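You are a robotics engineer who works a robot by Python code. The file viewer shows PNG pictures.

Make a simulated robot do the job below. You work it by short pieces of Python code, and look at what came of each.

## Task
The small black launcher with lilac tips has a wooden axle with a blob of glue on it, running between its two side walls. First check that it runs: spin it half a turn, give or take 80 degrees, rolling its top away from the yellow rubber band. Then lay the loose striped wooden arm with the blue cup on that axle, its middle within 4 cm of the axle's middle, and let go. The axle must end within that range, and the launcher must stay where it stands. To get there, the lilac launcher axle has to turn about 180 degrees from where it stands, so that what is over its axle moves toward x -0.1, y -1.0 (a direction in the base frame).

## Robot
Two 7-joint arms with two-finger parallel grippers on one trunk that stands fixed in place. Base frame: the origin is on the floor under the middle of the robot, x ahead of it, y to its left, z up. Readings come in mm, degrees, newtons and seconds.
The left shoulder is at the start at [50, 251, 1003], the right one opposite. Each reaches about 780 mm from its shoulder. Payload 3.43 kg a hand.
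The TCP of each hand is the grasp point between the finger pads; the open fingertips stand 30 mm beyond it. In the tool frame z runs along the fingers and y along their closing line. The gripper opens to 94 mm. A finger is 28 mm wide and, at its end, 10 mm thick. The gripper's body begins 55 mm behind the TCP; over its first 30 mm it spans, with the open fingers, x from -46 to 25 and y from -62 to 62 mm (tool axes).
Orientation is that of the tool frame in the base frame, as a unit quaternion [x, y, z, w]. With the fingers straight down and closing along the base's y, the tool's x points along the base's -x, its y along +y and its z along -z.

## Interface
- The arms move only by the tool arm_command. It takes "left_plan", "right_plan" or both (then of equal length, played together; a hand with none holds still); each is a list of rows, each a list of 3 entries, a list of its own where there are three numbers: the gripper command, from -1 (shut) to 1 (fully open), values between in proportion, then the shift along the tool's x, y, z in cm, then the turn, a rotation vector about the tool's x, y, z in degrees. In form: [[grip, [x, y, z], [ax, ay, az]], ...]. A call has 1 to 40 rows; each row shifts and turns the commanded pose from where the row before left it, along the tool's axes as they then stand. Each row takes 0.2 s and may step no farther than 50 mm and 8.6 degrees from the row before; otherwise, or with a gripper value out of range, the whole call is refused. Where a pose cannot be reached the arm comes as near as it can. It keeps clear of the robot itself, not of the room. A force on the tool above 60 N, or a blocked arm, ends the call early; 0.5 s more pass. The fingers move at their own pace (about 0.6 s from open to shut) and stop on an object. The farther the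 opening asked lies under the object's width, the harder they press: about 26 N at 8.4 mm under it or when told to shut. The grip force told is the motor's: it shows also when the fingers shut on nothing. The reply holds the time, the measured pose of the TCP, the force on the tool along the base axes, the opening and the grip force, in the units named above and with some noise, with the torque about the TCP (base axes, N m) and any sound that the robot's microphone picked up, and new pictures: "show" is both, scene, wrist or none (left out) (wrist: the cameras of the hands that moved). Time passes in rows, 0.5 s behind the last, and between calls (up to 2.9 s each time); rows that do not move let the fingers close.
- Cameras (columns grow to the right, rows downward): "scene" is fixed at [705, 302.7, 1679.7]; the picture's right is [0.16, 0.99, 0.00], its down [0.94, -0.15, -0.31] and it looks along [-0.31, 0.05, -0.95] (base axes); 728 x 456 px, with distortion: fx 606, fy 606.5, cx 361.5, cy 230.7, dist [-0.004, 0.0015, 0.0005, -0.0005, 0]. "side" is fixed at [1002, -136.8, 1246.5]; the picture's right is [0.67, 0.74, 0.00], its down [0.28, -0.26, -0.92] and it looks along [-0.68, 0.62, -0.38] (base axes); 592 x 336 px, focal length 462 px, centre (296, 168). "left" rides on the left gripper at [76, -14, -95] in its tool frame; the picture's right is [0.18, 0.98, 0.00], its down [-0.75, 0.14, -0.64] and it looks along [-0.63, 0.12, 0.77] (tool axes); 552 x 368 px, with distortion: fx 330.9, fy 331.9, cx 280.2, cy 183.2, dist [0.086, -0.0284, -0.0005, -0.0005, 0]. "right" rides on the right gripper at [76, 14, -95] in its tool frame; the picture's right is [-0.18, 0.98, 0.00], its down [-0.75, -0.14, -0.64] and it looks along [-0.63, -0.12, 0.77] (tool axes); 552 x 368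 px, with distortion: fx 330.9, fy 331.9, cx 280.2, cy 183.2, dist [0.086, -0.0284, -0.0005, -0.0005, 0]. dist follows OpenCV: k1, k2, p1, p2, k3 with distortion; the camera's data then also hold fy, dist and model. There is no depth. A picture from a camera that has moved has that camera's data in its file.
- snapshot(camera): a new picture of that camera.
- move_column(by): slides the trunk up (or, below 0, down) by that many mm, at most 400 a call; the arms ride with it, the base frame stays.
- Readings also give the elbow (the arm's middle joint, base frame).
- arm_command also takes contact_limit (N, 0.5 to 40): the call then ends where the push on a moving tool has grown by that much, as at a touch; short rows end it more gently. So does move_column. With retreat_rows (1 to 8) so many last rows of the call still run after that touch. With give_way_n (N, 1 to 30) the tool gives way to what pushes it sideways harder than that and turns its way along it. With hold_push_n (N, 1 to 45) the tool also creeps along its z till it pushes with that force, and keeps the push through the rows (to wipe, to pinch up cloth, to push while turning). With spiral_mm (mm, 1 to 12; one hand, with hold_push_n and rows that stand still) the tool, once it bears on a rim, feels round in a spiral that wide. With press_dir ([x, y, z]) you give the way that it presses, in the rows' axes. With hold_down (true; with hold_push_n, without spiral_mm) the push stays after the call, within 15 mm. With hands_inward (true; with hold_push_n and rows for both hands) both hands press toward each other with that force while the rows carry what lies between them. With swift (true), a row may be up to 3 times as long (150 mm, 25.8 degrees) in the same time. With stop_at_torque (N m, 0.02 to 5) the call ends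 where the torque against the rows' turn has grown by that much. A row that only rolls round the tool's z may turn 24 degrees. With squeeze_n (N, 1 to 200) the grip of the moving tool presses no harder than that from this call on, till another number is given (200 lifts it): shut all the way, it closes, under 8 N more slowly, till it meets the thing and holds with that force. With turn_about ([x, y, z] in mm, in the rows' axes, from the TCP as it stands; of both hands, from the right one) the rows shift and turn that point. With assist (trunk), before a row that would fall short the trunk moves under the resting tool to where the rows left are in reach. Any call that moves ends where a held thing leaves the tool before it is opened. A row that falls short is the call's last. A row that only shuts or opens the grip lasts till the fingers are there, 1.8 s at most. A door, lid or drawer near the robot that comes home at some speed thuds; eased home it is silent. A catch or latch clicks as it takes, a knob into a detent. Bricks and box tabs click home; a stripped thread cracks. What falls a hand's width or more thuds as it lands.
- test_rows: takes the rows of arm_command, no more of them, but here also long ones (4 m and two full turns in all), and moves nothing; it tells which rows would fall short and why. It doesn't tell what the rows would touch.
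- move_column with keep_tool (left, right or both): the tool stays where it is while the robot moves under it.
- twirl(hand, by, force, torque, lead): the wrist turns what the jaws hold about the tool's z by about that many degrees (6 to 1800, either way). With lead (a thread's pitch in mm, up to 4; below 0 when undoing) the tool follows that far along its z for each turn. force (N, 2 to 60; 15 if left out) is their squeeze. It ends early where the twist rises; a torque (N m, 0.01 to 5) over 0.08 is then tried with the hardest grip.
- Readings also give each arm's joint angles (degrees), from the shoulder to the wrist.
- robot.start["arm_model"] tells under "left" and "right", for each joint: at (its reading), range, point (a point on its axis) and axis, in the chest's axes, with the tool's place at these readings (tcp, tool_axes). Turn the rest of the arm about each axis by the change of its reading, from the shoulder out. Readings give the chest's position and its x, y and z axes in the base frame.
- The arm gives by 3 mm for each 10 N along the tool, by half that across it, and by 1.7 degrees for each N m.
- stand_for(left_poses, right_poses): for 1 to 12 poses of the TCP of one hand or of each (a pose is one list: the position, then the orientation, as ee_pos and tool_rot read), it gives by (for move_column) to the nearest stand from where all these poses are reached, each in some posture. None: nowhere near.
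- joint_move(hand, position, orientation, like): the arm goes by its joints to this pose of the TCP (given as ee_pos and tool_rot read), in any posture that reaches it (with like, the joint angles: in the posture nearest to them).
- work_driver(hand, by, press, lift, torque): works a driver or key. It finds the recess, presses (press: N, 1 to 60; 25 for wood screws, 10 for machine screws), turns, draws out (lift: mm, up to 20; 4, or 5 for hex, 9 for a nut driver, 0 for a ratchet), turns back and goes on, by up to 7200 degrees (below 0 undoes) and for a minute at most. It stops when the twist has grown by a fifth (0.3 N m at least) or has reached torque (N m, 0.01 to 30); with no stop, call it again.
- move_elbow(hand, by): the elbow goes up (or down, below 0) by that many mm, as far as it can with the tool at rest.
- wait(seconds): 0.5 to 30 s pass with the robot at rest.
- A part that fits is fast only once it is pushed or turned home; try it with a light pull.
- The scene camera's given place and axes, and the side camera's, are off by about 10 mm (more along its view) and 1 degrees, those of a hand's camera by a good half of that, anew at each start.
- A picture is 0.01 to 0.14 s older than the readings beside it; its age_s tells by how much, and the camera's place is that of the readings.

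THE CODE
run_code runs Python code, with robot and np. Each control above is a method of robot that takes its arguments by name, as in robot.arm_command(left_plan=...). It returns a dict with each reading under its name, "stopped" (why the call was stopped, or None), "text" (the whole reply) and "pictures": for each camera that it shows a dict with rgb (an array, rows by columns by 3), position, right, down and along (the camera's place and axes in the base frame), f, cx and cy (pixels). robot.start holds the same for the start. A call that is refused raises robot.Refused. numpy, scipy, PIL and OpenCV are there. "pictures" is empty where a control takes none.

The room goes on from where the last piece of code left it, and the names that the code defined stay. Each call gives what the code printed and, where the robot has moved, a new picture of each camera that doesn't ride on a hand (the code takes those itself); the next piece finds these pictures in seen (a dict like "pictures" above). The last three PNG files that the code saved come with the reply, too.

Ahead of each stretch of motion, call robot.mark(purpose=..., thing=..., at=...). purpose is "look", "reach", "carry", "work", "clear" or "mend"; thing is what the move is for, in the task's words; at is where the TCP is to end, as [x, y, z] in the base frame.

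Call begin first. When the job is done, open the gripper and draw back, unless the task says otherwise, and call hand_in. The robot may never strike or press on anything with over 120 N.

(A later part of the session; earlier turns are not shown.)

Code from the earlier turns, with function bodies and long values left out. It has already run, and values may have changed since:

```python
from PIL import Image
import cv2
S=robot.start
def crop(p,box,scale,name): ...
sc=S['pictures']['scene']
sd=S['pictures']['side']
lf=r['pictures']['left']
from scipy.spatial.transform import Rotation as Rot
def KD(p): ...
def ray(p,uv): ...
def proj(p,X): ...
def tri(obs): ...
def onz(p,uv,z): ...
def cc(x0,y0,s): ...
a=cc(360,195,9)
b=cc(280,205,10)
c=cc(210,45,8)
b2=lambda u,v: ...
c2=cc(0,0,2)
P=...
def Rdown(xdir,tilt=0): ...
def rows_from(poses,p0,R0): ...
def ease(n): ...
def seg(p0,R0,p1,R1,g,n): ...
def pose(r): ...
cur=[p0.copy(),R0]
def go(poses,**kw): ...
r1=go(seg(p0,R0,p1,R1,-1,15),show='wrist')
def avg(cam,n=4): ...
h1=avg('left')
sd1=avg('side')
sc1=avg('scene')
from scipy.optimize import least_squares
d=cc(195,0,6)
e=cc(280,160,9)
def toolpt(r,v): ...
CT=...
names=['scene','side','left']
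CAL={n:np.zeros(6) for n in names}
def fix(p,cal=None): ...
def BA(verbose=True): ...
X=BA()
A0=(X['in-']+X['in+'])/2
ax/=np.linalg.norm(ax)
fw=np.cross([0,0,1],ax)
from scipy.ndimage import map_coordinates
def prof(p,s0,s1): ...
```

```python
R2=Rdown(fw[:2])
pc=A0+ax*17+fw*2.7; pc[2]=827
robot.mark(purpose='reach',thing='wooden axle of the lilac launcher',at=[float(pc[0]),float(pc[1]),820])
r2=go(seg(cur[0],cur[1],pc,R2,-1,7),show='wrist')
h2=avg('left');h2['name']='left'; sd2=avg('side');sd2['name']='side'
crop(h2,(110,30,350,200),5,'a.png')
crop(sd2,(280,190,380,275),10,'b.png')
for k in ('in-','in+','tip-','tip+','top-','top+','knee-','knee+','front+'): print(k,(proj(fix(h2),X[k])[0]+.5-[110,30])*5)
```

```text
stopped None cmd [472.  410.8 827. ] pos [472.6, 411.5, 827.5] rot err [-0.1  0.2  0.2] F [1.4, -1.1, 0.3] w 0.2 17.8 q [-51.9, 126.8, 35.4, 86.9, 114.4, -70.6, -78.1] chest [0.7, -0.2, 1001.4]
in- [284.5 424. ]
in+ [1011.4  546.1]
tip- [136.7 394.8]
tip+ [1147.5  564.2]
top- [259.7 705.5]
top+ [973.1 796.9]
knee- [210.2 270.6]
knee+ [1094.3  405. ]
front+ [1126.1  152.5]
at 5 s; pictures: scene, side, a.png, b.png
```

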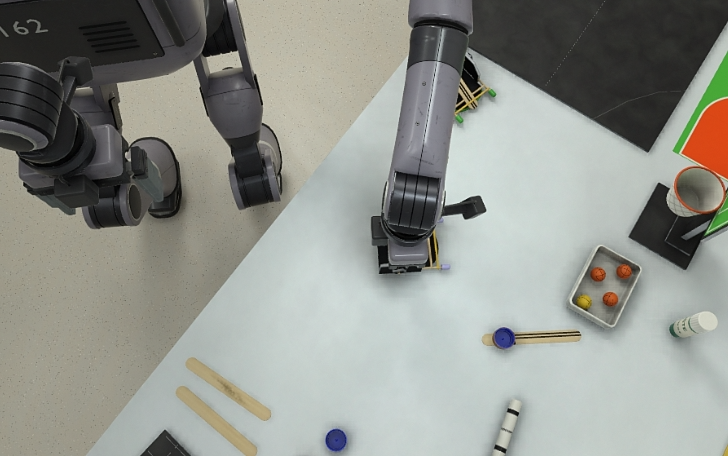

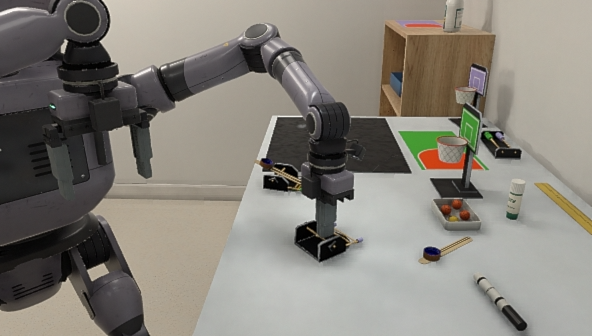

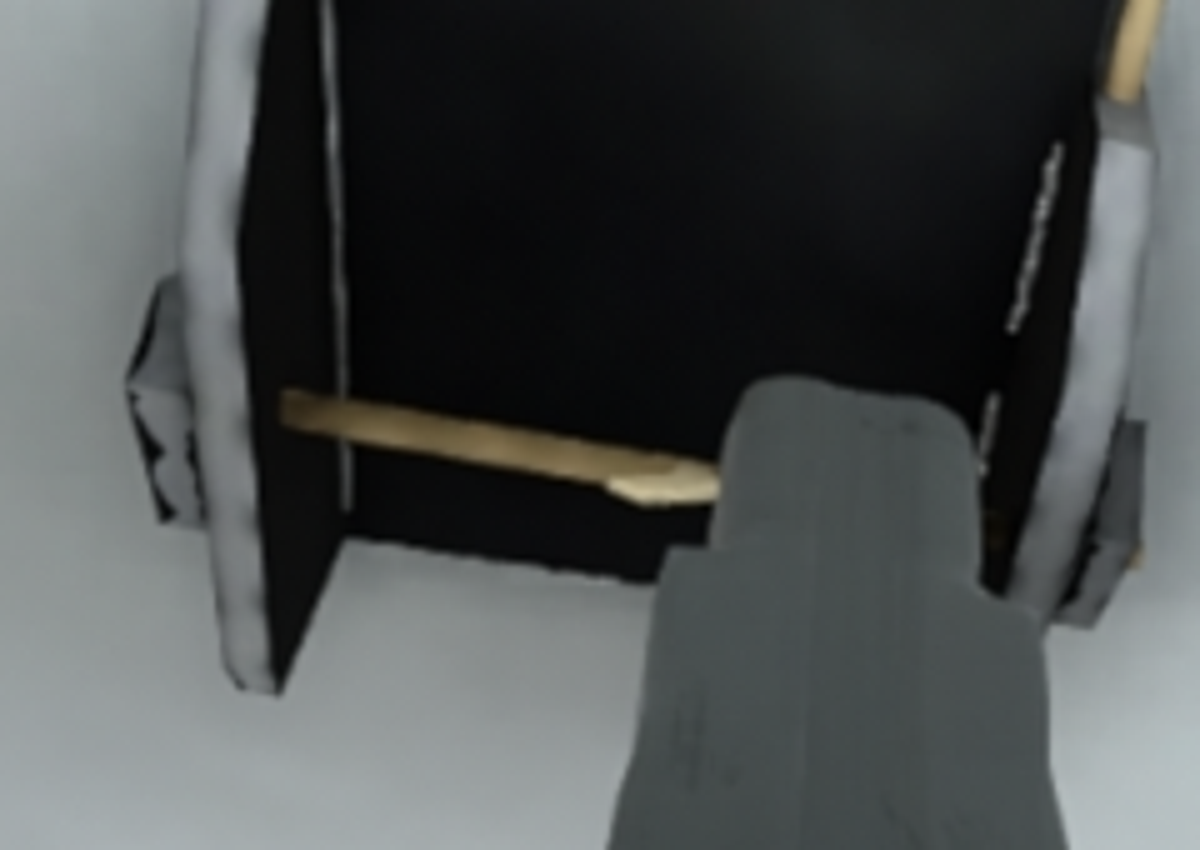

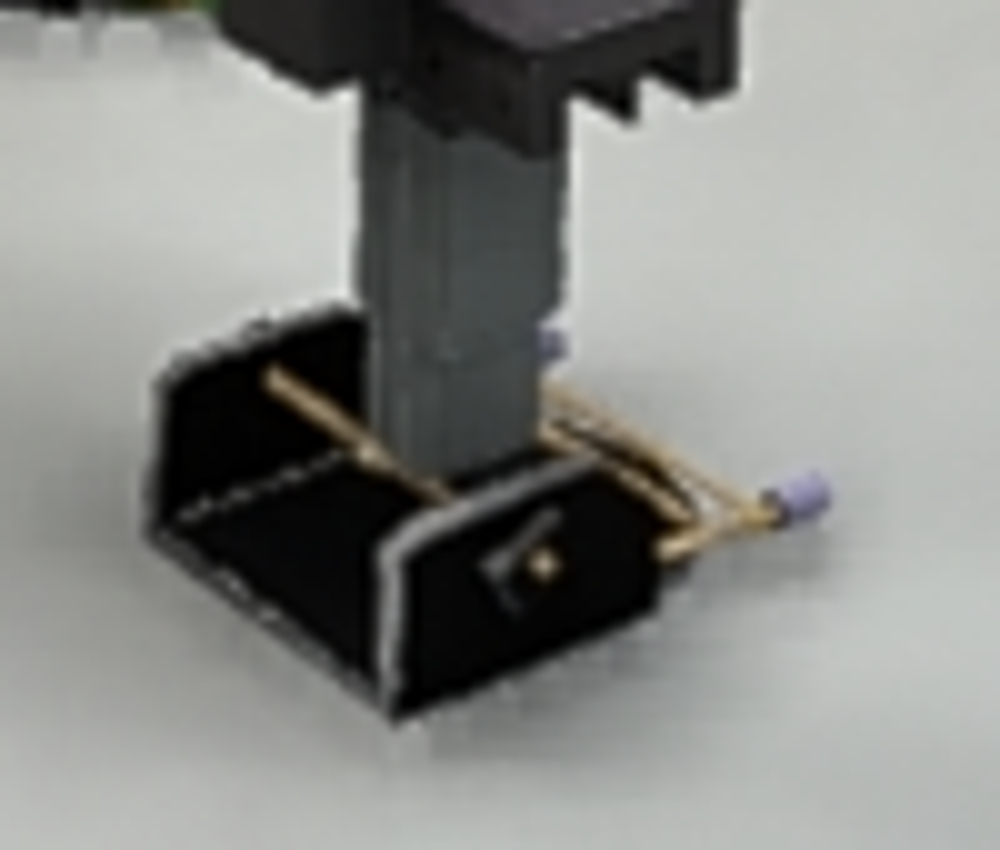

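```python
f_=cc(110,30,5)
for k,uv in {'in-':(280,410),'tip+':(1143,557),'top-':(257,690),'knee-':(212,255),'front+':(1125,145)}.items(): P[k].append((h2,f_(*uv)))
X=BA()
poses=[(-1,cur[0]+[0,0,-z],R2) for z in np.cumsum([1.5,1.5,1.2,1,.8]+[.6]*11)]
r3=go(poses,contact_limit=2.5,show='wrist')
print(r3['text'])
h3=avg('left');h3['name']='left'
crop(h3,(110,30,350,200),5,'a.png')
```

```text
scene [3.91, 1.63, 10.27, -0.38, 0.55, 0.11] [7.1 6.8 6.3 0.4 0.5 0.4]
side [2.86, -1.58, 8.86, -0.33, -0.62, 0.39] [6.1 6.3 6.7 0.4 0.4 0.5]
left [2.44, 2.07, -2.66, 0.74, -0.53, -0.63] [0.9 0.7 1.3 0.2 0.2 0.3]
lilA [423.3 485.  766.9] [0.9 0.9 1.8] [0.0, 0.2, 0.1]
lilB [499.1 479.8 766.7] [1.1 1.1 1.8] [0.1, 0.3, 0.2]
blob [454.6 407.9 785.6] [0.9 0.7 1.7] [0.9, 0.8, 0.5, 1.3]
tip+ [502.2 404.4 785.9] [0.7 0.9 1.4] [0.2, 0.4, 0.5, 0.2]
in- [420.2 413.6 786.3] [0.6 0.7 1.5] [0.2, 0.7, 0.7, 0.5]
c+ [491.2 377.  757.6] [1.4 1.4 2.4] [0.1, 0.2]
c- [411.2 385.9 759. ] [0.9 0.9 1.8] [0.0, 0.0]
top+ [487.7 379.2 792.9] [0.6 0.8 1.4] [0.5, 0.1, 0.2, 0.2]
top- [416.1 387.1 794.3] [0.5 0.6 1.2] [0.4, 0.1, 0.6, 0.7, 0.7]
armtip [616.1 511.5 757. ] [1.7 1.6 2.2] [0.1, 0.1, 0.1]
armend [634.1 661.  756.8] [2.4 2.8 4. ] [0.1, 0.2]
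cup [619.7 542.3 770.2] [1.8 1.7 2.3] [0.2, 0.2, 0.1]
in+ [488.8 406.1 786.8] [0.8 1.  2.3] [0.2, 0.3]
tip- [407.8 415.3 786.8] [0.5 0.6 1.6] [0.1, 0.2]
knee+ [492.7 425.7 795.5] [0.7 0.8 1.5] [0.3, 0.3, 0.8, 0.3]
knee- [420.7 432.6 796.9] [0.5 0.6 1.2] [0.7, 0.4, 0.4, 0.4, 0.3]
front+ [494.1 441.9 781.6] [0.7 0.8 1.7] [0.2, 0.2, 0.4, 0.2]
band- [421.6 474.9 765.4] [0.9 0.9 1.9] [0.3, 0.2, 0.6]
band+ [498.6 467.9 767.2] [1.1 1.  1.9] [0.3, 0.2, 0.6]
bar- [422.8 464.4 767.4] [0.9 0.9 1.8] [0.2, 0.2, 0.2]
bar+ [496.5 457.8 766.8] [1.1 1.1 2.3] [0.2, 0.3]
bluecap [720.1 275.3 761.6] [2.3 2.4 2.9] [0.1, 0.1]
ball [551.8 747.6 770.5] [2.6 2.5 2.9] [0.1, 0.2]
[[0.7, -1.9], [-1.4, -3.1], [0.9, 0.9], [-2.4, 0.4], [3.4, 1.2], [-0.7, -0.7], [-0.4, -0.5], [0.2, -0.6]]
stopped stopped in row 11 (left hand): the force on the tool changed by as much as was asked; the commanded pose now lies on the row's line, as far along as the tool got cmd [473.  411.4 819.4] pos [473.0, 411.4, 819.4] rot err [0. 0. 0.] F [-0.1, 0.3, 0.5] w 0.2 17.8 q [-52.8, 126.8, 35.2, 87.0, 114.1, -69.5, -78.0] chest [0.7, -0.2, 1001.4]
t: 7.9
left_ee_pos: [473.0, 411.4, 819.4]
left_tool_rot: [0.748, 0.664, -0.002, 0.0]
left_contact_force: [-0.1, 0.3, 0.5]
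left_moment: [0.03, 0.01, 0.05]
left_gripper_width: 0.2
left_gripper_force: 17.8
left_joint angles: [-52.8, 126.8, 35.2, 87.0, 114.1, -69.5, -78.0]
left_elbow: [208.8, 482.6, 1105.3]
right_ee_pos: [398.8, 61.9, 1011.3]
right_tool_rot: [0.0, 1.0, 0.0, 0.001]
right_contact_force: [0.0, 0.4, 0.6]
right_moment: [0.02, 0.0, -0.02]
right_gripper_width: 94.3
right_gripper_force: 0.0
right_joint angles: [110.2, -5.5, -76.6, 68.1, -74.9, 107.4, -101.7]
right_elbow: [324.0, -199.9, 1109.8]
left joints allow a turn about the tool's z of: [90.0, -260.0]
trunk travel left (down, up): [-219.0, 213.0]
chest position: [0.7, -0.2, 1001.4]
chest axes: [[1.0, 0.0, 0.0], [0.0, 1.0, 0.0], [0.0, 0.0, 1.0]]
stopped in row 11 (left hand): the force on the tool changed by as much as was asked; the commanded pose now lies on the row's line, as far along as the tool got
at 8 s; pictures: scene, side, a.png
```

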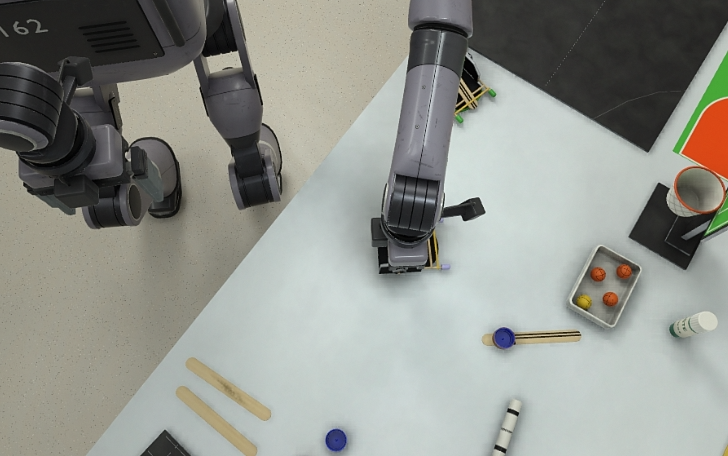

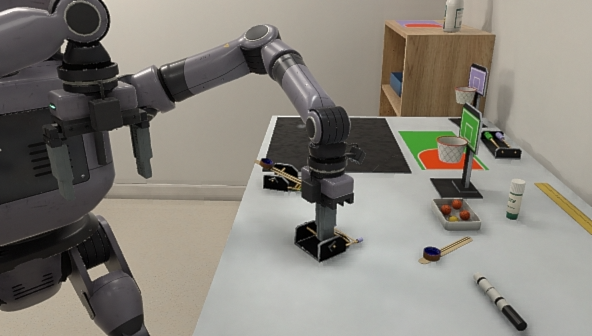

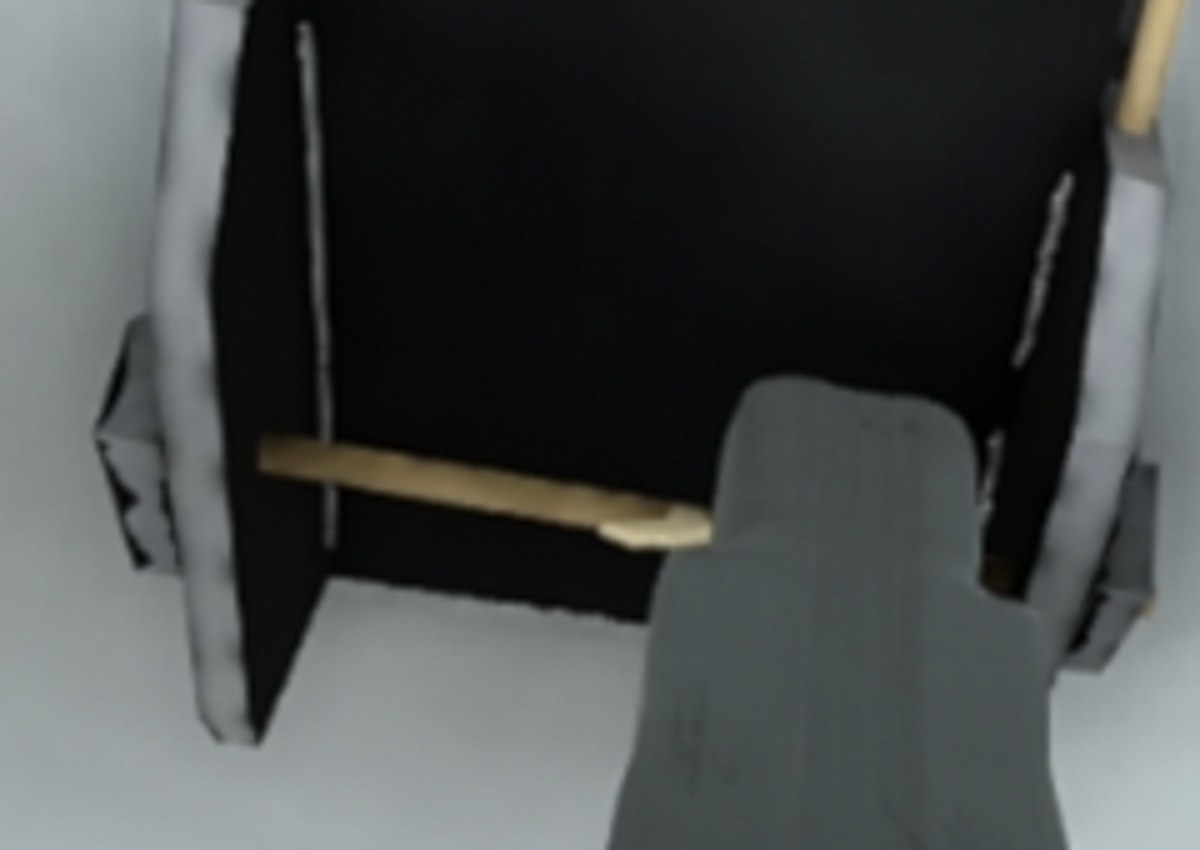

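```python
cur[1]=R2
pt=cur[0].copy()
pe=pt+[0,0,-1.1]-fw*5.4
robot.mark(purpose='work',thing='wooden axle of the lilac launcher',at=pe.tolist())
poses=[(-1,pt+[0,0,-.6],R2),(-1,pt+[0,0,-1.1],R2)]+seg(pt+[0,0,-1.1],R2,pe,R2,-1,7)
r4=go(poses,show='wrist')
h4=avg('left');h4['name']='left'; sd4=avg('side');sd4['name']='side'
crop(h4,(110,30,350,200),5,'a.png')
crop(sd4,(280,190,380,275),10,'b.png')
```

```text
stopped None cmd [472.3 406.  818.3] pos [471.2, 406.0, 820.7] rot err [0.  0.2 0.2] F [-0.5, 0.3, 2.4] w 0.2 17.9 q [-52.7, 127.1, 35.3, 87.8, 114.0, -69.2, -76.9] chest [0.6, -0.3, 1001.4]
at 10 s; pictures: scene, side, a.png, b.png
```

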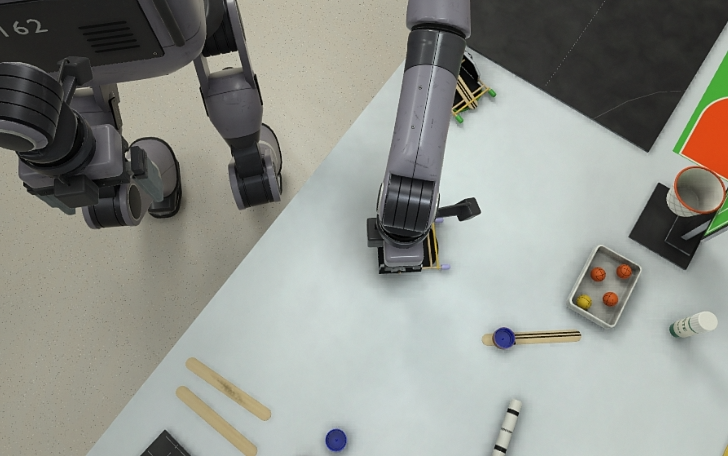

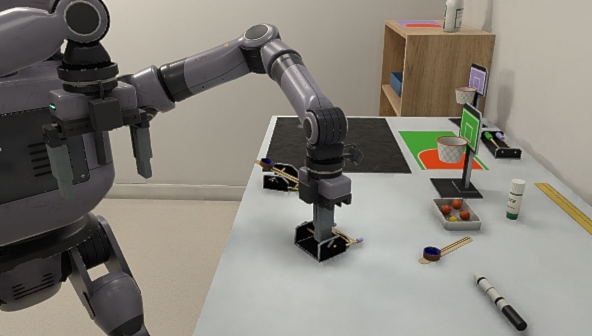

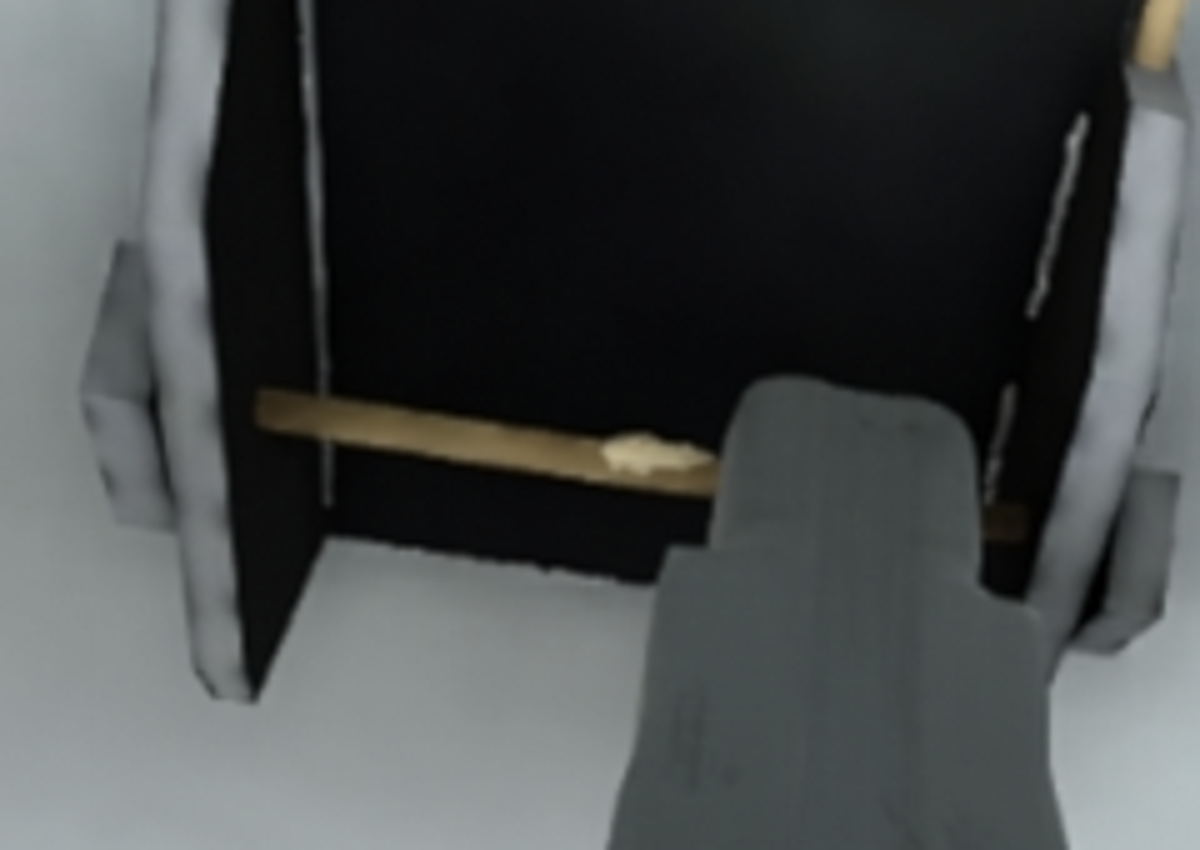

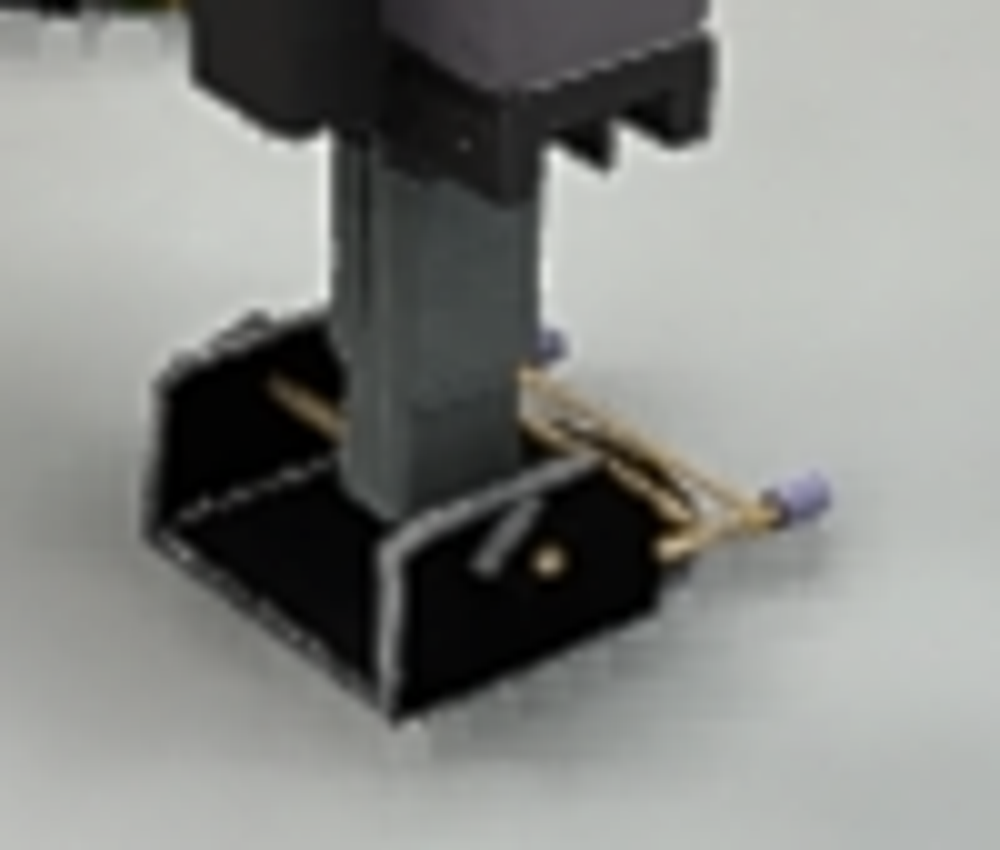

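```python
A0=(X['in-']+X['in+'])/2; ax=X['tip+']-X['tip-'];ax[2]=0;ax/=np.linalg.norm(ax); fw=np.cross([0,0,1],ax)
def L(Y): v=Y-A0; return np.array([v@ax,v@fw,v[2]])
def onplane(p,uv,s):
    o,dd=ray(fix(p),uv);t=(s-(o-A0)@ax)/(dd@ax);return L(o+t*dd)
for s in (-43,-44,-45):
  for nm,p,pts in (('h2',h2,[(158,280),(125,383),(160,523)]),('h3',h3,[(128,320),(95,435),(137,570)]),('h4',h4,[(117,243),(82,393),(115,523)])):
    Q=np.array([onplane(p,f_(*u),s)[1:] for u in pts]);print(s,nm,Q.round(1).tolist(),np.linalg.norm(np.diff(Q,axis=0),axis=1),np.degrees(np.arctan2(-Q[:,0],Q[:,1])),np.linalg.norm(Q,axis=1))
for s in (43,44,45):
  for nm,p,pts in (('h2',h2,[(1146,422),(1142,545),(1093,627)]),('h3',h3,[(1159,467),(1155,593),(1103,671)]),('h4',h4,[(1178,476),(1163,612),(1117,655)])):
    Q=np.array([onplane(p,f_(*u),s)[1:] for u in pts]);print(s,nm,Q.round(1).tolist(),np.linalg.norm(np.diff(Q,axis=0),axis=1),np.degrees(np.arctan2(-Q[:,0],Q[:,1])),np.linalg.norm(Q,axis=1))
def rect(p,s,half=22,res=11,gam=0.5):
    n=int(2*half*res);g=(np.arange(n)+.5)/res-half
    U,V=np.meshgrid(g,-g);Y=A0+ax*s+U[...,None]*fw+V[...,None]*np.array([0,0,1.])
    uv=proj(fix(p),Y.reshape(-1,3)).reshape(n,n,2).astype(np.float32)
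    im=cv2.remap(p['rgb'],uv[...,0],uv[...,1],cv2.INTER_CUBIC)
    return (255*(im/255.)**gam).astype(np.uint8)
sd4=avg('side',12);sd4['name']='side'
Image.fromarray(np.vstack([np.hstack([rect(sd1,44),rect(sd4,44)]),np.hstack([rect(h3,-44),rect(h4,-44)])])).save('a.png')
W=Image.new('RGB',(1000,1000))
W.paste(Image.fromarray(h3['rgb']).crop((210,120,260,145)).resize((1000,500),Image.BICUBIC),(0,0))
W.paste(Image.fromarray(h4['rgb']).crop((210,110,260,135)).resize((1000,500),Image.BICUBIC),(0,500));W.save('b.png')
```

```text
-43 h2 [[12.4, 3.5], [7.5, 12.9], [-8.5, 8.5]] [10.6 16.6] [-74.2 -30.2  45.1] [12.8 14.9 12.1]
-43 h3 [[11.1, 2.7], [5.5, 11.8], [-10.6, 6.5]] [10.6 16.9] [-76.1 -25.   58.4] [11.4 13.  12.5]
-43 h4 [[11.9, 1.6], [3.9, 11.6], [-9.9, 8.3]] [12.8 14.2] [-82.3 -18.7  49.9] [12.  12.2 12.9]
-44 h2 [[11.0, 0.7], [6.0, 10.3], [-10.4, 5.9]] [10.8 17. ] [-86.1 -30.3  60.4] [11.  11.9 11.9]
-44 h3 [[9.7, 0.1], [4.0, 9.3], [-12.5, 4.0]] [10.8 17.3] [-89.2 -23.   72.2] [ 9.7 10.2 13.1]
-44 h4 [[10.7, -1.0], [2.5, 9.2], [-11.6, 5.9]] [13.  14.5] [-95.3 -15.2  63.2] [10.7  9.5 13. ]
-45 h2 [[9.6, -2.0], [4.5, 7.7], [-12.2, 3.2]] [11.  17.3] [-101.8  -30.3   75.2] [ 9.8  9.  12.6]
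-45 h3 [[8.3, -2.5], [2.5, 6.9], [-14.3, 1.5]] [11.1 17.6] [-106.6  -19.6   84.2] [ 8.7  7.3 14.4]
-45 h4 [[9.4, -3.6], [1.1, 6.8], [-13.3, 3.4]] [13.3 14.7] [-110.9   -8.9   75.7] [10.   6.9 13.7]
43 h2 [[15.7, 2.9], [9.9, 14.5], [-3.4, 8.0]] [13.  14.8] [-79.4 -34.3  22.8] [16.  17.6  8.7]
43 h3 [[14.9, 3.1], [9.2, 14.2], [-3.8, 7.5]] [12.5 14.7] [-78.3 -33.1  27.1] [15.2 16.9  8.4]
43 h4 [[13.6, 10.8], [6.1, 19.5], [-3.8, 11.7]] [11.4 12.6] [-51.5 -17.4  18.2] [17.4 20.4 12.3]
44 h2 [[13.9, -0.8], [8.0, 11.1], [-5.7, 4.4]] [13.3 15.2] [-93.2 -35.6  52.1] [13.9 13.7  7.2]
44 h3 [[13.2, -0.4], [7.3, 11.0], [-6.1, 4.1]] [12.8 15.1] [-91.7 -33.6  56. ] [13.2 13.2  7.3]
44 h4 [[11.9, 7.5], [4.2, 16.4], [-6.0, 8.4]] [11.7 13. ] [-57.7 -14.4  35.6] [14.1 16.9 10.3]
45 h2 [[12.1, -4.5], [6.0, 7.7], [-8.0, 0.8]] [13.7 15.6] [-110.4  -38.    84.1] [12.9  9.8  8. ]
45 h3 [[11.4, -3.9], [5.4, 7.8], [-8.4, 0.8]] [13.1 15.5] [-108.7  -34.6   84.8] [12.   9.5  8.4]
45 h4 [[10.2, 4.2], [2.3, 13.4], [-8.2, 5.1]] [12.1 13.3] [-67.5  -9.8  58. ] [11.1 13.6  9.6]
at 10 s; pictures: a.png, b.png
```

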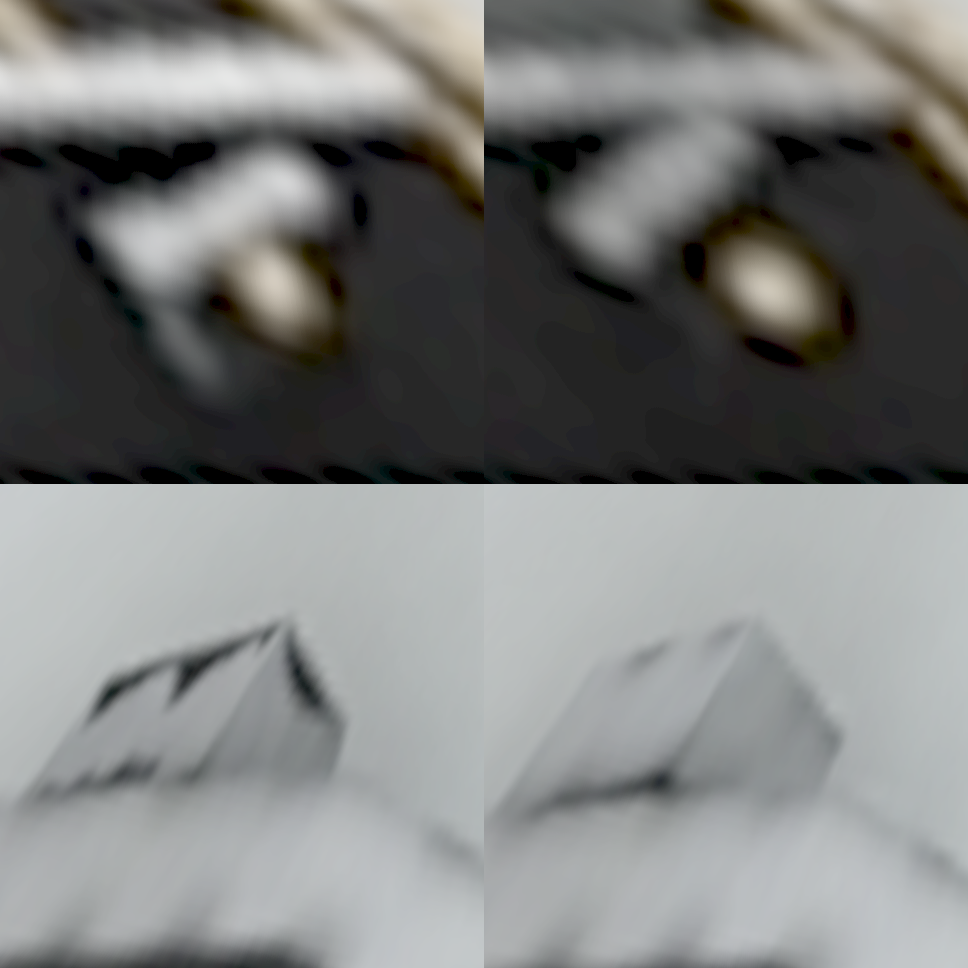

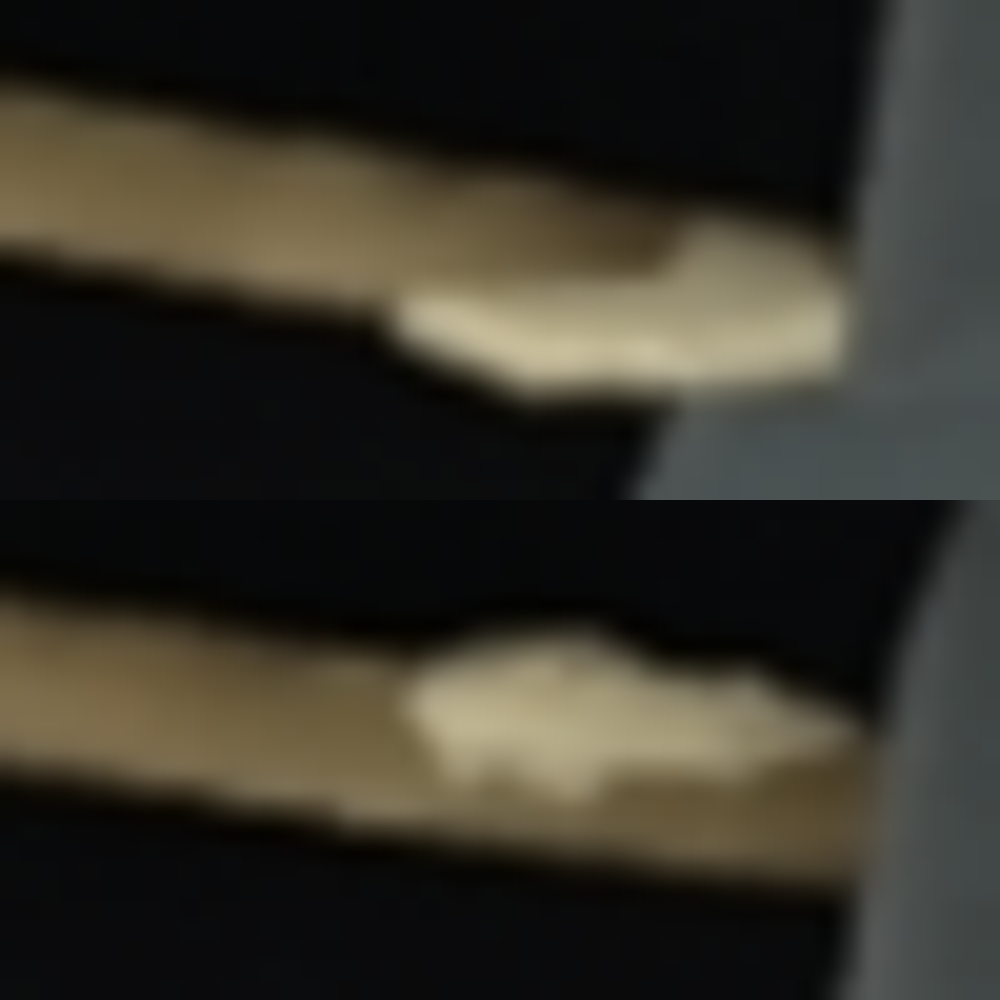

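```python
def strip(p,smax=30,res=16,half=7):
    q=fix(p);v=A0-q['position'];n=np.cross(ax,v);n/=np.linalg.norm(n)
    phic=np.degrees(np.arctan2(v@fw,-v[2]))
    nphi=np.radians(phic+90); n=-fw*np.sin(nphi)+np.array([0,0,1.])*np.cos(nphi)
    ss=np.arange(-smax,smax,1/res);ts=np.arange(-half,half,1/res)
    U,V=np.meshgrid(ss,ts);Y=A0+U[...,None]*ax+V[...,None]*n
    uv=proj(q,Y.reshape(-1,3)).reshape(*U.shape,2).astype(np.float32)
    im=np.stack([map_coordinates(p['rgb'][...,k].astype(float),[uv[...,1],uv[...,0]],order=3) for k in range(3)],-1)
    return ss,ts,np.clip(im,0,255),phic
ims=[]
for nm,p in (('h3',h3),('h1',h1),('lf',lf),('sc',sc),('sd1',sd1),('sd2',sd2),('h4',h4)):
    ss,ts,im,ph=strip(p,half=5);ims.append(im)
    w=np.clip(im[...,0]-30,0,None);cen=(w*ts[:,None]).sum(0)/w.sum(0)
    idx=[np.argmin(abs(ss-s)) for s in (-22,-16,-10,-6,-4,-2,0,2,4,6,8,12,16)]
    print(nm,round(ph),cen[idx].round(2).tolist(),(w.sum(0)[idx]/16).round().tolist())
Image.fromarray(np.vstack(ims).astype(np.uint8)).save('a.png')
# real hand shift between h3 and h4 from fixed launcher points
prs={'in-':((257,452),(255,408)),'top-':((237,742),(233,698)),'front+':((1137,182),(1157,117))}
base=onz(fix(h3),f_(328,577),762)
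def rs(t,p,i):
    o=[proj(fix(p),X[k]-t)[0]-f_(*prs[k][i]) for k in prs]+[proj(fix(p),base-t)[0]-f_(*((328,577),(325,537))[i])]
    return np.ravel(o)
t3=least_squares(rs,np.zeros(3),args=(h3,0)).x;t4=least_squares(rs,np.zeros(3),args=(h4,1)).x
print(t3,t4,h4['position']+t4-h3['position']-t3,h4['position']-h3['position'])
```

```text
h3 -31 [0.45, 0.58, 0.43, 0.48, 0.92, 1.29, 1.47, 1.31, 1.39, 0.19, 0.15, 0.04, 0.03] [278.0, 280.0, 256.0, 302.0, 329.0, 452.0, 440.0, 490.0, 523.0, 481.0, 408.0, 414.0, 398.0]
h1 -21 [0.04, 0.06, -0.09, 0.04, 0.61, 0.77, 0.72, 0.36, 0.14, 0.03, 0.17, -0.07, 0.01] [358.0, 384.0, 425.0, 410.0, 557.0, 635.0, 631.0, 573.0, 495.0, 468.0, 511.0, 437.0, 434.0]
lf 3 [0.04, -0.01, -0.0, 0.11, 0.85, 0.98, 0.8, 0.45, 0.02, -0.05, 0.06, 0.03, 0.1] [661.0, 626.0, 612.0, 627.0, 849.0, 893.0, 856.0, 740.0, 634.0, 588.0, 617.0, 582.0, 637.0]
sc 5 [0.08, 0.11, 0.22, -0.01, 0.17, 0.96, 0.87, 0.47, -0.0, 0.06, 0.19, 0.07, -0.08] [480.0, 660.0, 682.0, 627.0, 648.0, 879.0, 791.0, 657.0, 485.0, 464.0, 481.0, 510.0, 481.0]
sd1 46 [0.76, 0.69, 0.96, 1.48, 1.68, 1.33, 1.14, 0.85, 0.54, 0.51, 0.58, 0.75, 0.64] [515.0, 460.0, 412.0, 497.0, 673.0, 738.0, 614.0, 605.0, 572.0, 563.0, 574.0, 393.0, 445.0]
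sd2 46 [0.9, 0.77, 0.91, 0.37, 1.2, 1.21, 0.62, 0.18, -0.36, -0.68, -0.51, -0.62, -0.09] [417.0, 350.0, 287.0, 551.0, 694.0, 634.0, 511.0, 466.0, 383.0, 299.0, 288.0, 257.0, 279.0]
h4 -30 [0.98, 0.83, 0.64, 0.58, 0.41, -0.2, -0.34, -0.33, -0.36, 0.07, 0.21, 0.02, 0.07] [252.0, 282.0, 276.0, 262.0, 325.0, 491.0, 504.0, 392.0, 282.0, 152.0, 376.0, 365.0, 351.0]
[0.1 1.1 0.8] [-0.5  1.1  0.7] [-0.6 -4.7 -0.5] [ 0.  -4.7 -0.4]
at 10 s; pictures: a.png
```

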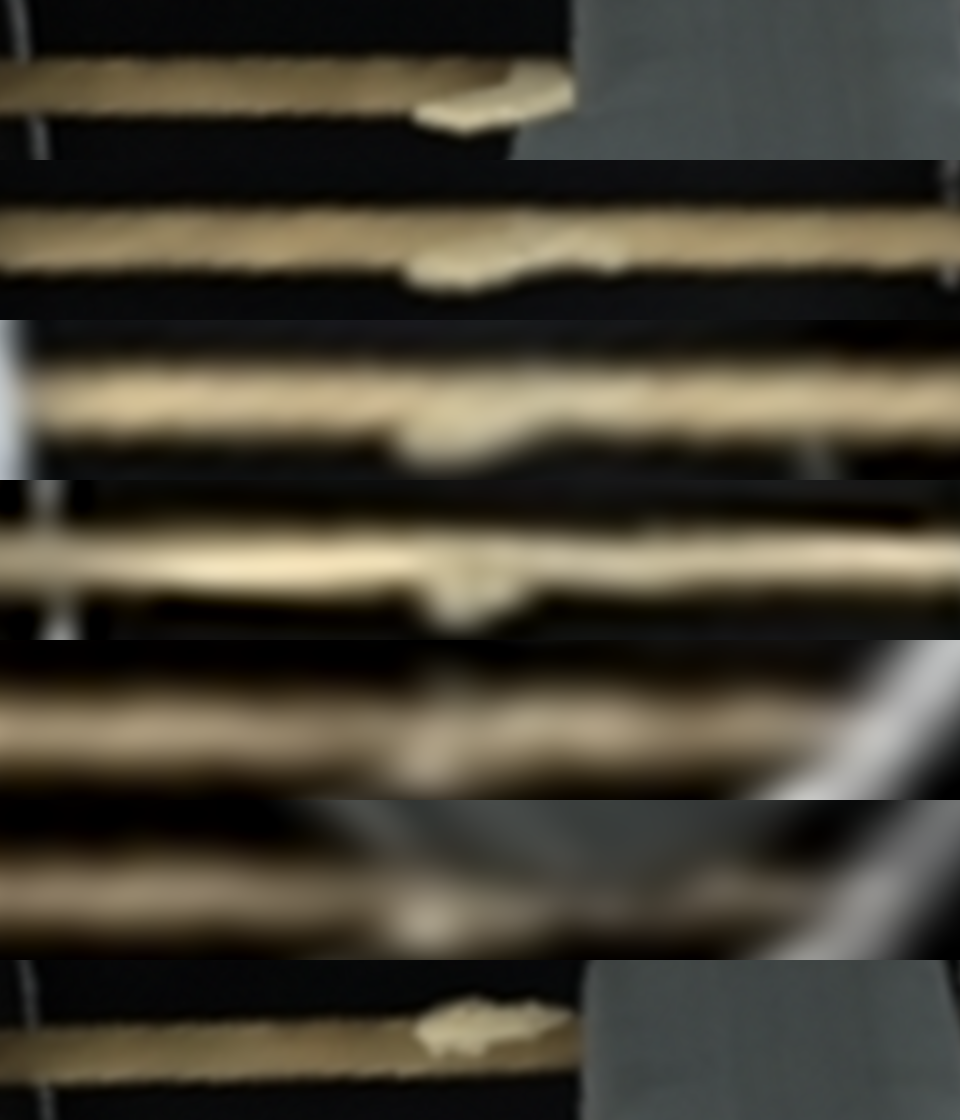

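```python
sdir=X['armend']-X['armtip'];sdir[2]=0;print(np.linalg.norm(sdir));sdir/=np.linalg.norm(sdir);a_s=np.degrees(np.arctan2(sdir[0],sdir[1]));print(a_s,np.degrees(np.arctan2(fw[0],fw[1])))
C=np.array([620,542,762.])
def bez(pts,Ra,Rb,gs,n,rs=lambda s:s):
    from math import comb
    pts=np.array(pts,float);m=len(pts)-1;rv=(Ra.inv()*Rb).as_rotvec();out=[]
    for s in ease(n):
        p=sum(comb(m,i)*s**i*(1-s)**(m-i)*pts[i] for i in range(m+1))
        out.append((gs(s) if callable(gs) else gs,p,Ra*Rot.from_rotvec(rv*rs(s))))
    return out
def plan(az,tilt):
    an=np.radians(a_s+az);Rg=Rdown([np.sin(an),np.cos(an)],tilt)
    pg=C-Rg.apply([-14,0,30]); pre=pg+np.array([0,0,20])-Rg.apply([0,0,25])
    up=[(-1,cur[0]+[0,0,z],cur[1]) for z in (2,6,14)]
    ps=up+bez([up[-1][1],up[-1][1]+[0,0,60],pre+[-30,-30,50],pre],cur[1],Rg,lambda s:-1 if s<0.2 else 0.15,12,rs=lambda s:np.clip((s-.08)/.92,0,1))
    return ps,pg,Rg
for az,tilt in ((20,40),(25,40),(25,45),(30,35),(30,40),(35,35),(35,40)):
    ps,pg,Rg=plan(az,tilt)
    Rp=Rot.from_rotvec(-ax*np.radians(16))*Rg
    pp=A0-fw*15+[0,0,10]-Rp.apply([-14,0,30])
    t=robot.test_rows(left_plan=rows_from(ps+[(0,pg,Rg),(0,pg+[-10,-10,50],Rg),(0,pp+[0,0,40],Rp),(0,pp,Rp)],*cur))
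    print(az,tilt,t['text'][:200])
```

```text
150.58027762677128
6.884350091354996 6.605586142586232
20 40 left hand would fall short: row 16, 17 (row 16: joint 1, 2 at its end (1 is at the shoulder); short by 32.0 mm and 0.0 degrees; another posture of the arm reaches the last pose; with assist the robot 
25 40 left hand would fall short: row 16 (row 16: joint 1, 2 at its end (1 is at the shoulder); short by 17.0 mm and 0.0 degrees; another posture of the arm reaches the last pose; with assist the robot look
25 45 left hand would fall short: row 16 (row 16: joint 1, 2 at its end (1 is at the shoulder); short by 14.0 mm and 0.0 degrees; another posture of the arm reaches the last pose; with assist the robot look
30 35 left hand would fall short: row 16 (row 16: joint 1, 2 at its end (1 is at the shoulder); short by 12.0 mm and 0.0 degrees; another posture of the arm reaches the last pose; with assist the robot look
30 40 left hand would fall short: row 16 (row 16: joint 1, 2 at its end (1 is at the shoulder); short by 5.0 mm and 0.0 degrees; another posture of the arm reaches the last pose; with assist the robot looks
35 35 left hand would fall short: row 16 (row 16: joint 1, 2 at its end (1 is at the shoulder); short by 3.0 mm and 0.0 degrees; another posture of the arm reaches the last pose; with assist the robot looks
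35 40 every row is in reach
at 10 s; pictures: scene, side
```

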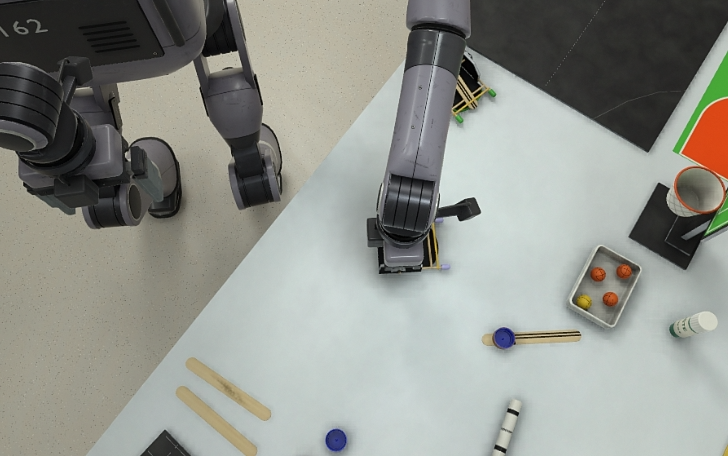

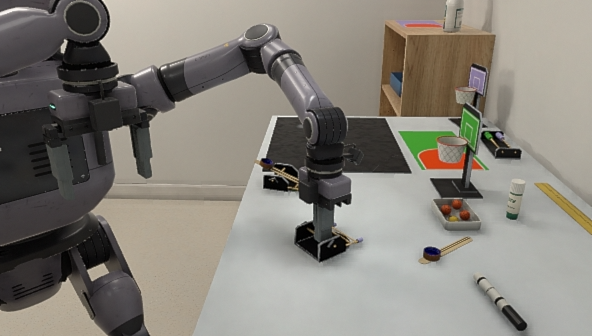

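```python
ps,pg,Rg=plan(37,42)
t=robot.test_rows(left_plan=rows_from(ps+[(0,pg+[3,3,-5],Rg)],*cur));print(t['text'])
for g,p,R in ps: print(g,p,min((p+R.apply([i,j,30]))[2] for i in(-14,14) for j in (-37,37)).round())
if 'every row' in t['text']:
    robot.mark(purpose='reach',thing='loose striped wooden arm with the blue cup',at=pg.tolist())
    r5=go(ps,show='wrist')
    h5=avg('left',6);h5['name']='left';sd5=avg('side',8);sd5['name']='side';sc5=avg('scene',4);sc5['name']='scene'
    crop(h5,(0,0,552,368),2,'a.png')
    crop(sd5,(280,190,380,275),10,'b.png')
```

```text
every row is in reach
-1 [472.3 406.  820.3] 790.0
-1 [472.3 406.  824.3] 794.0
-1 [472.3 406.  832.3] 802.0
-1 [473.1 406.7 841. ] 811.0
-1 [476.4 409.6 851. ] 820.0
0.15 [483.2 415.6 860.4] 828.0
0.15 [494.1 425.2 868. ] 834.0
0.15 [508.7 438.1 872.5] 838.0
0.15 [525.8 453.3 873.5] 838.0
0.15 [543.8 469.4 871. ] 836.0
0.15 [561.2 485.1 865.4] 830.0
0.15 [576.2 498.9 857.5] 823.0
0.15 [588.1 509.9 848.5] 815.0
0.15 [596.5 517.9 839.6] 807.0
0.15 [601.7 523.  832.2] 801.0
stopped None cmd [601.7 523.  832.2] pos [600.2, 523.3, 833.3] rot err [-0.1 -0.1 -0. ] F [0.0, -1.1, 0.5] w 54.1 0.0 q [-60.7, 136.4, 28.6, 71.7, 78.0, -45.7, -96.7] chest [0.7, -0.2, 1001.4]
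at 13 s; pictures: scene, side, a.png, b.png
```

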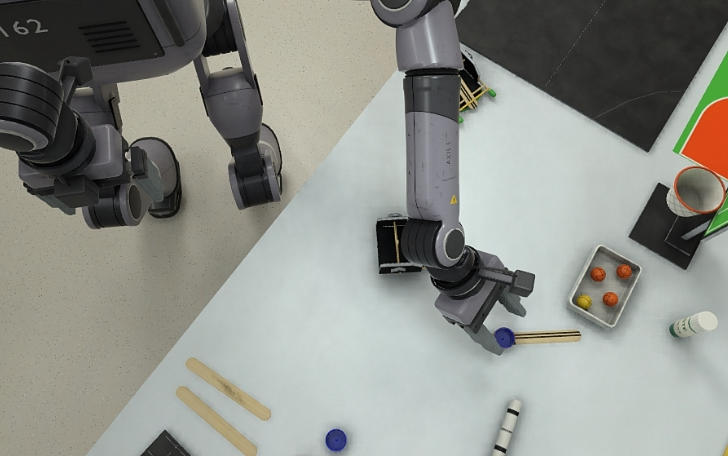

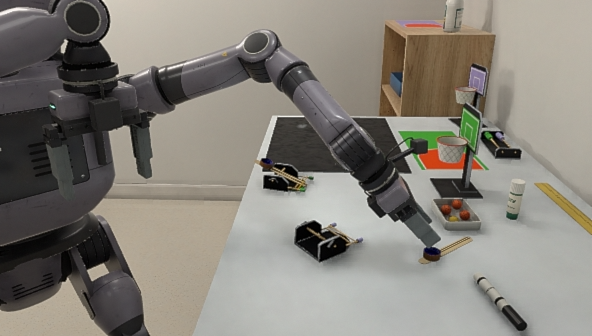

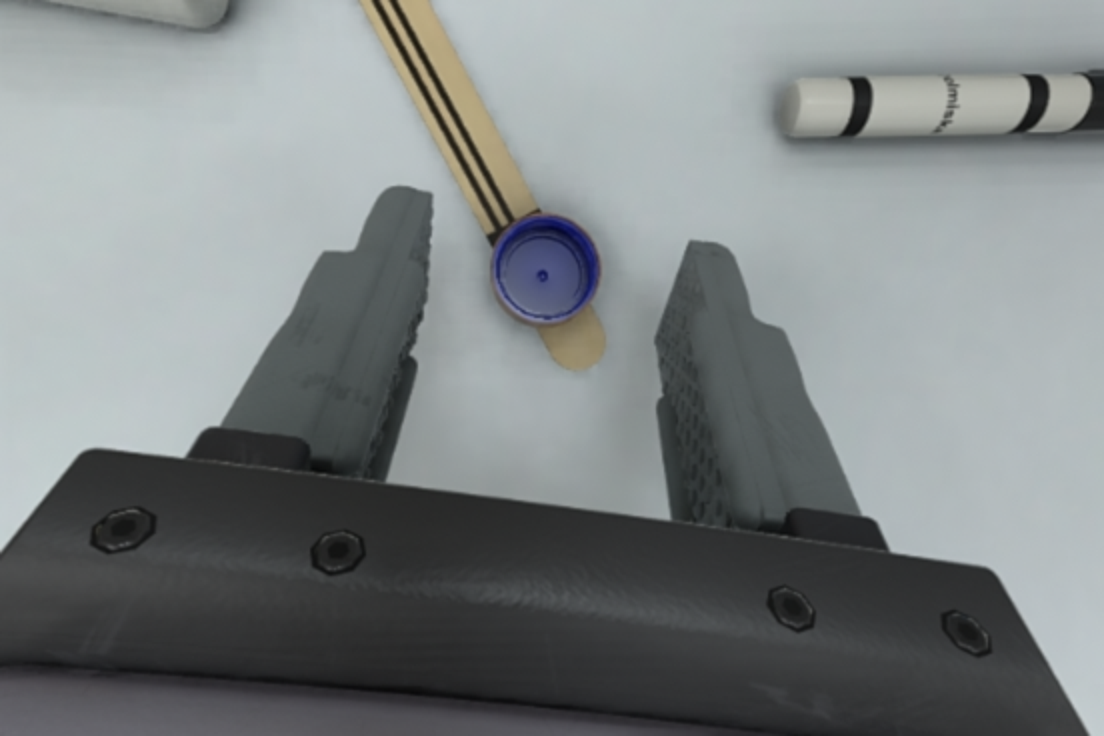

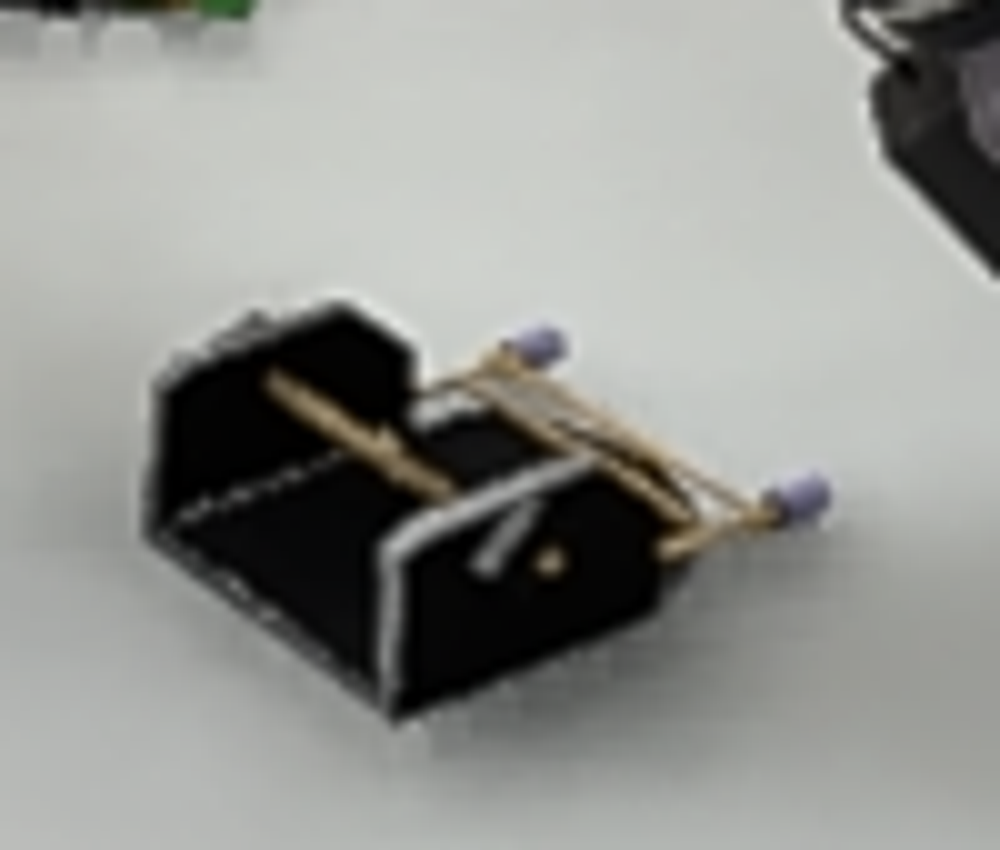

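```python
crop(h5,(225,90,325,195),9,'a.png')
crop(sd5,(400,215,485,275),12,'b.png')
crop(lf,(295,190,380,235),12,'c.png')
```

```text
at 13 s; pictures: a.png, b.png, c.png
```

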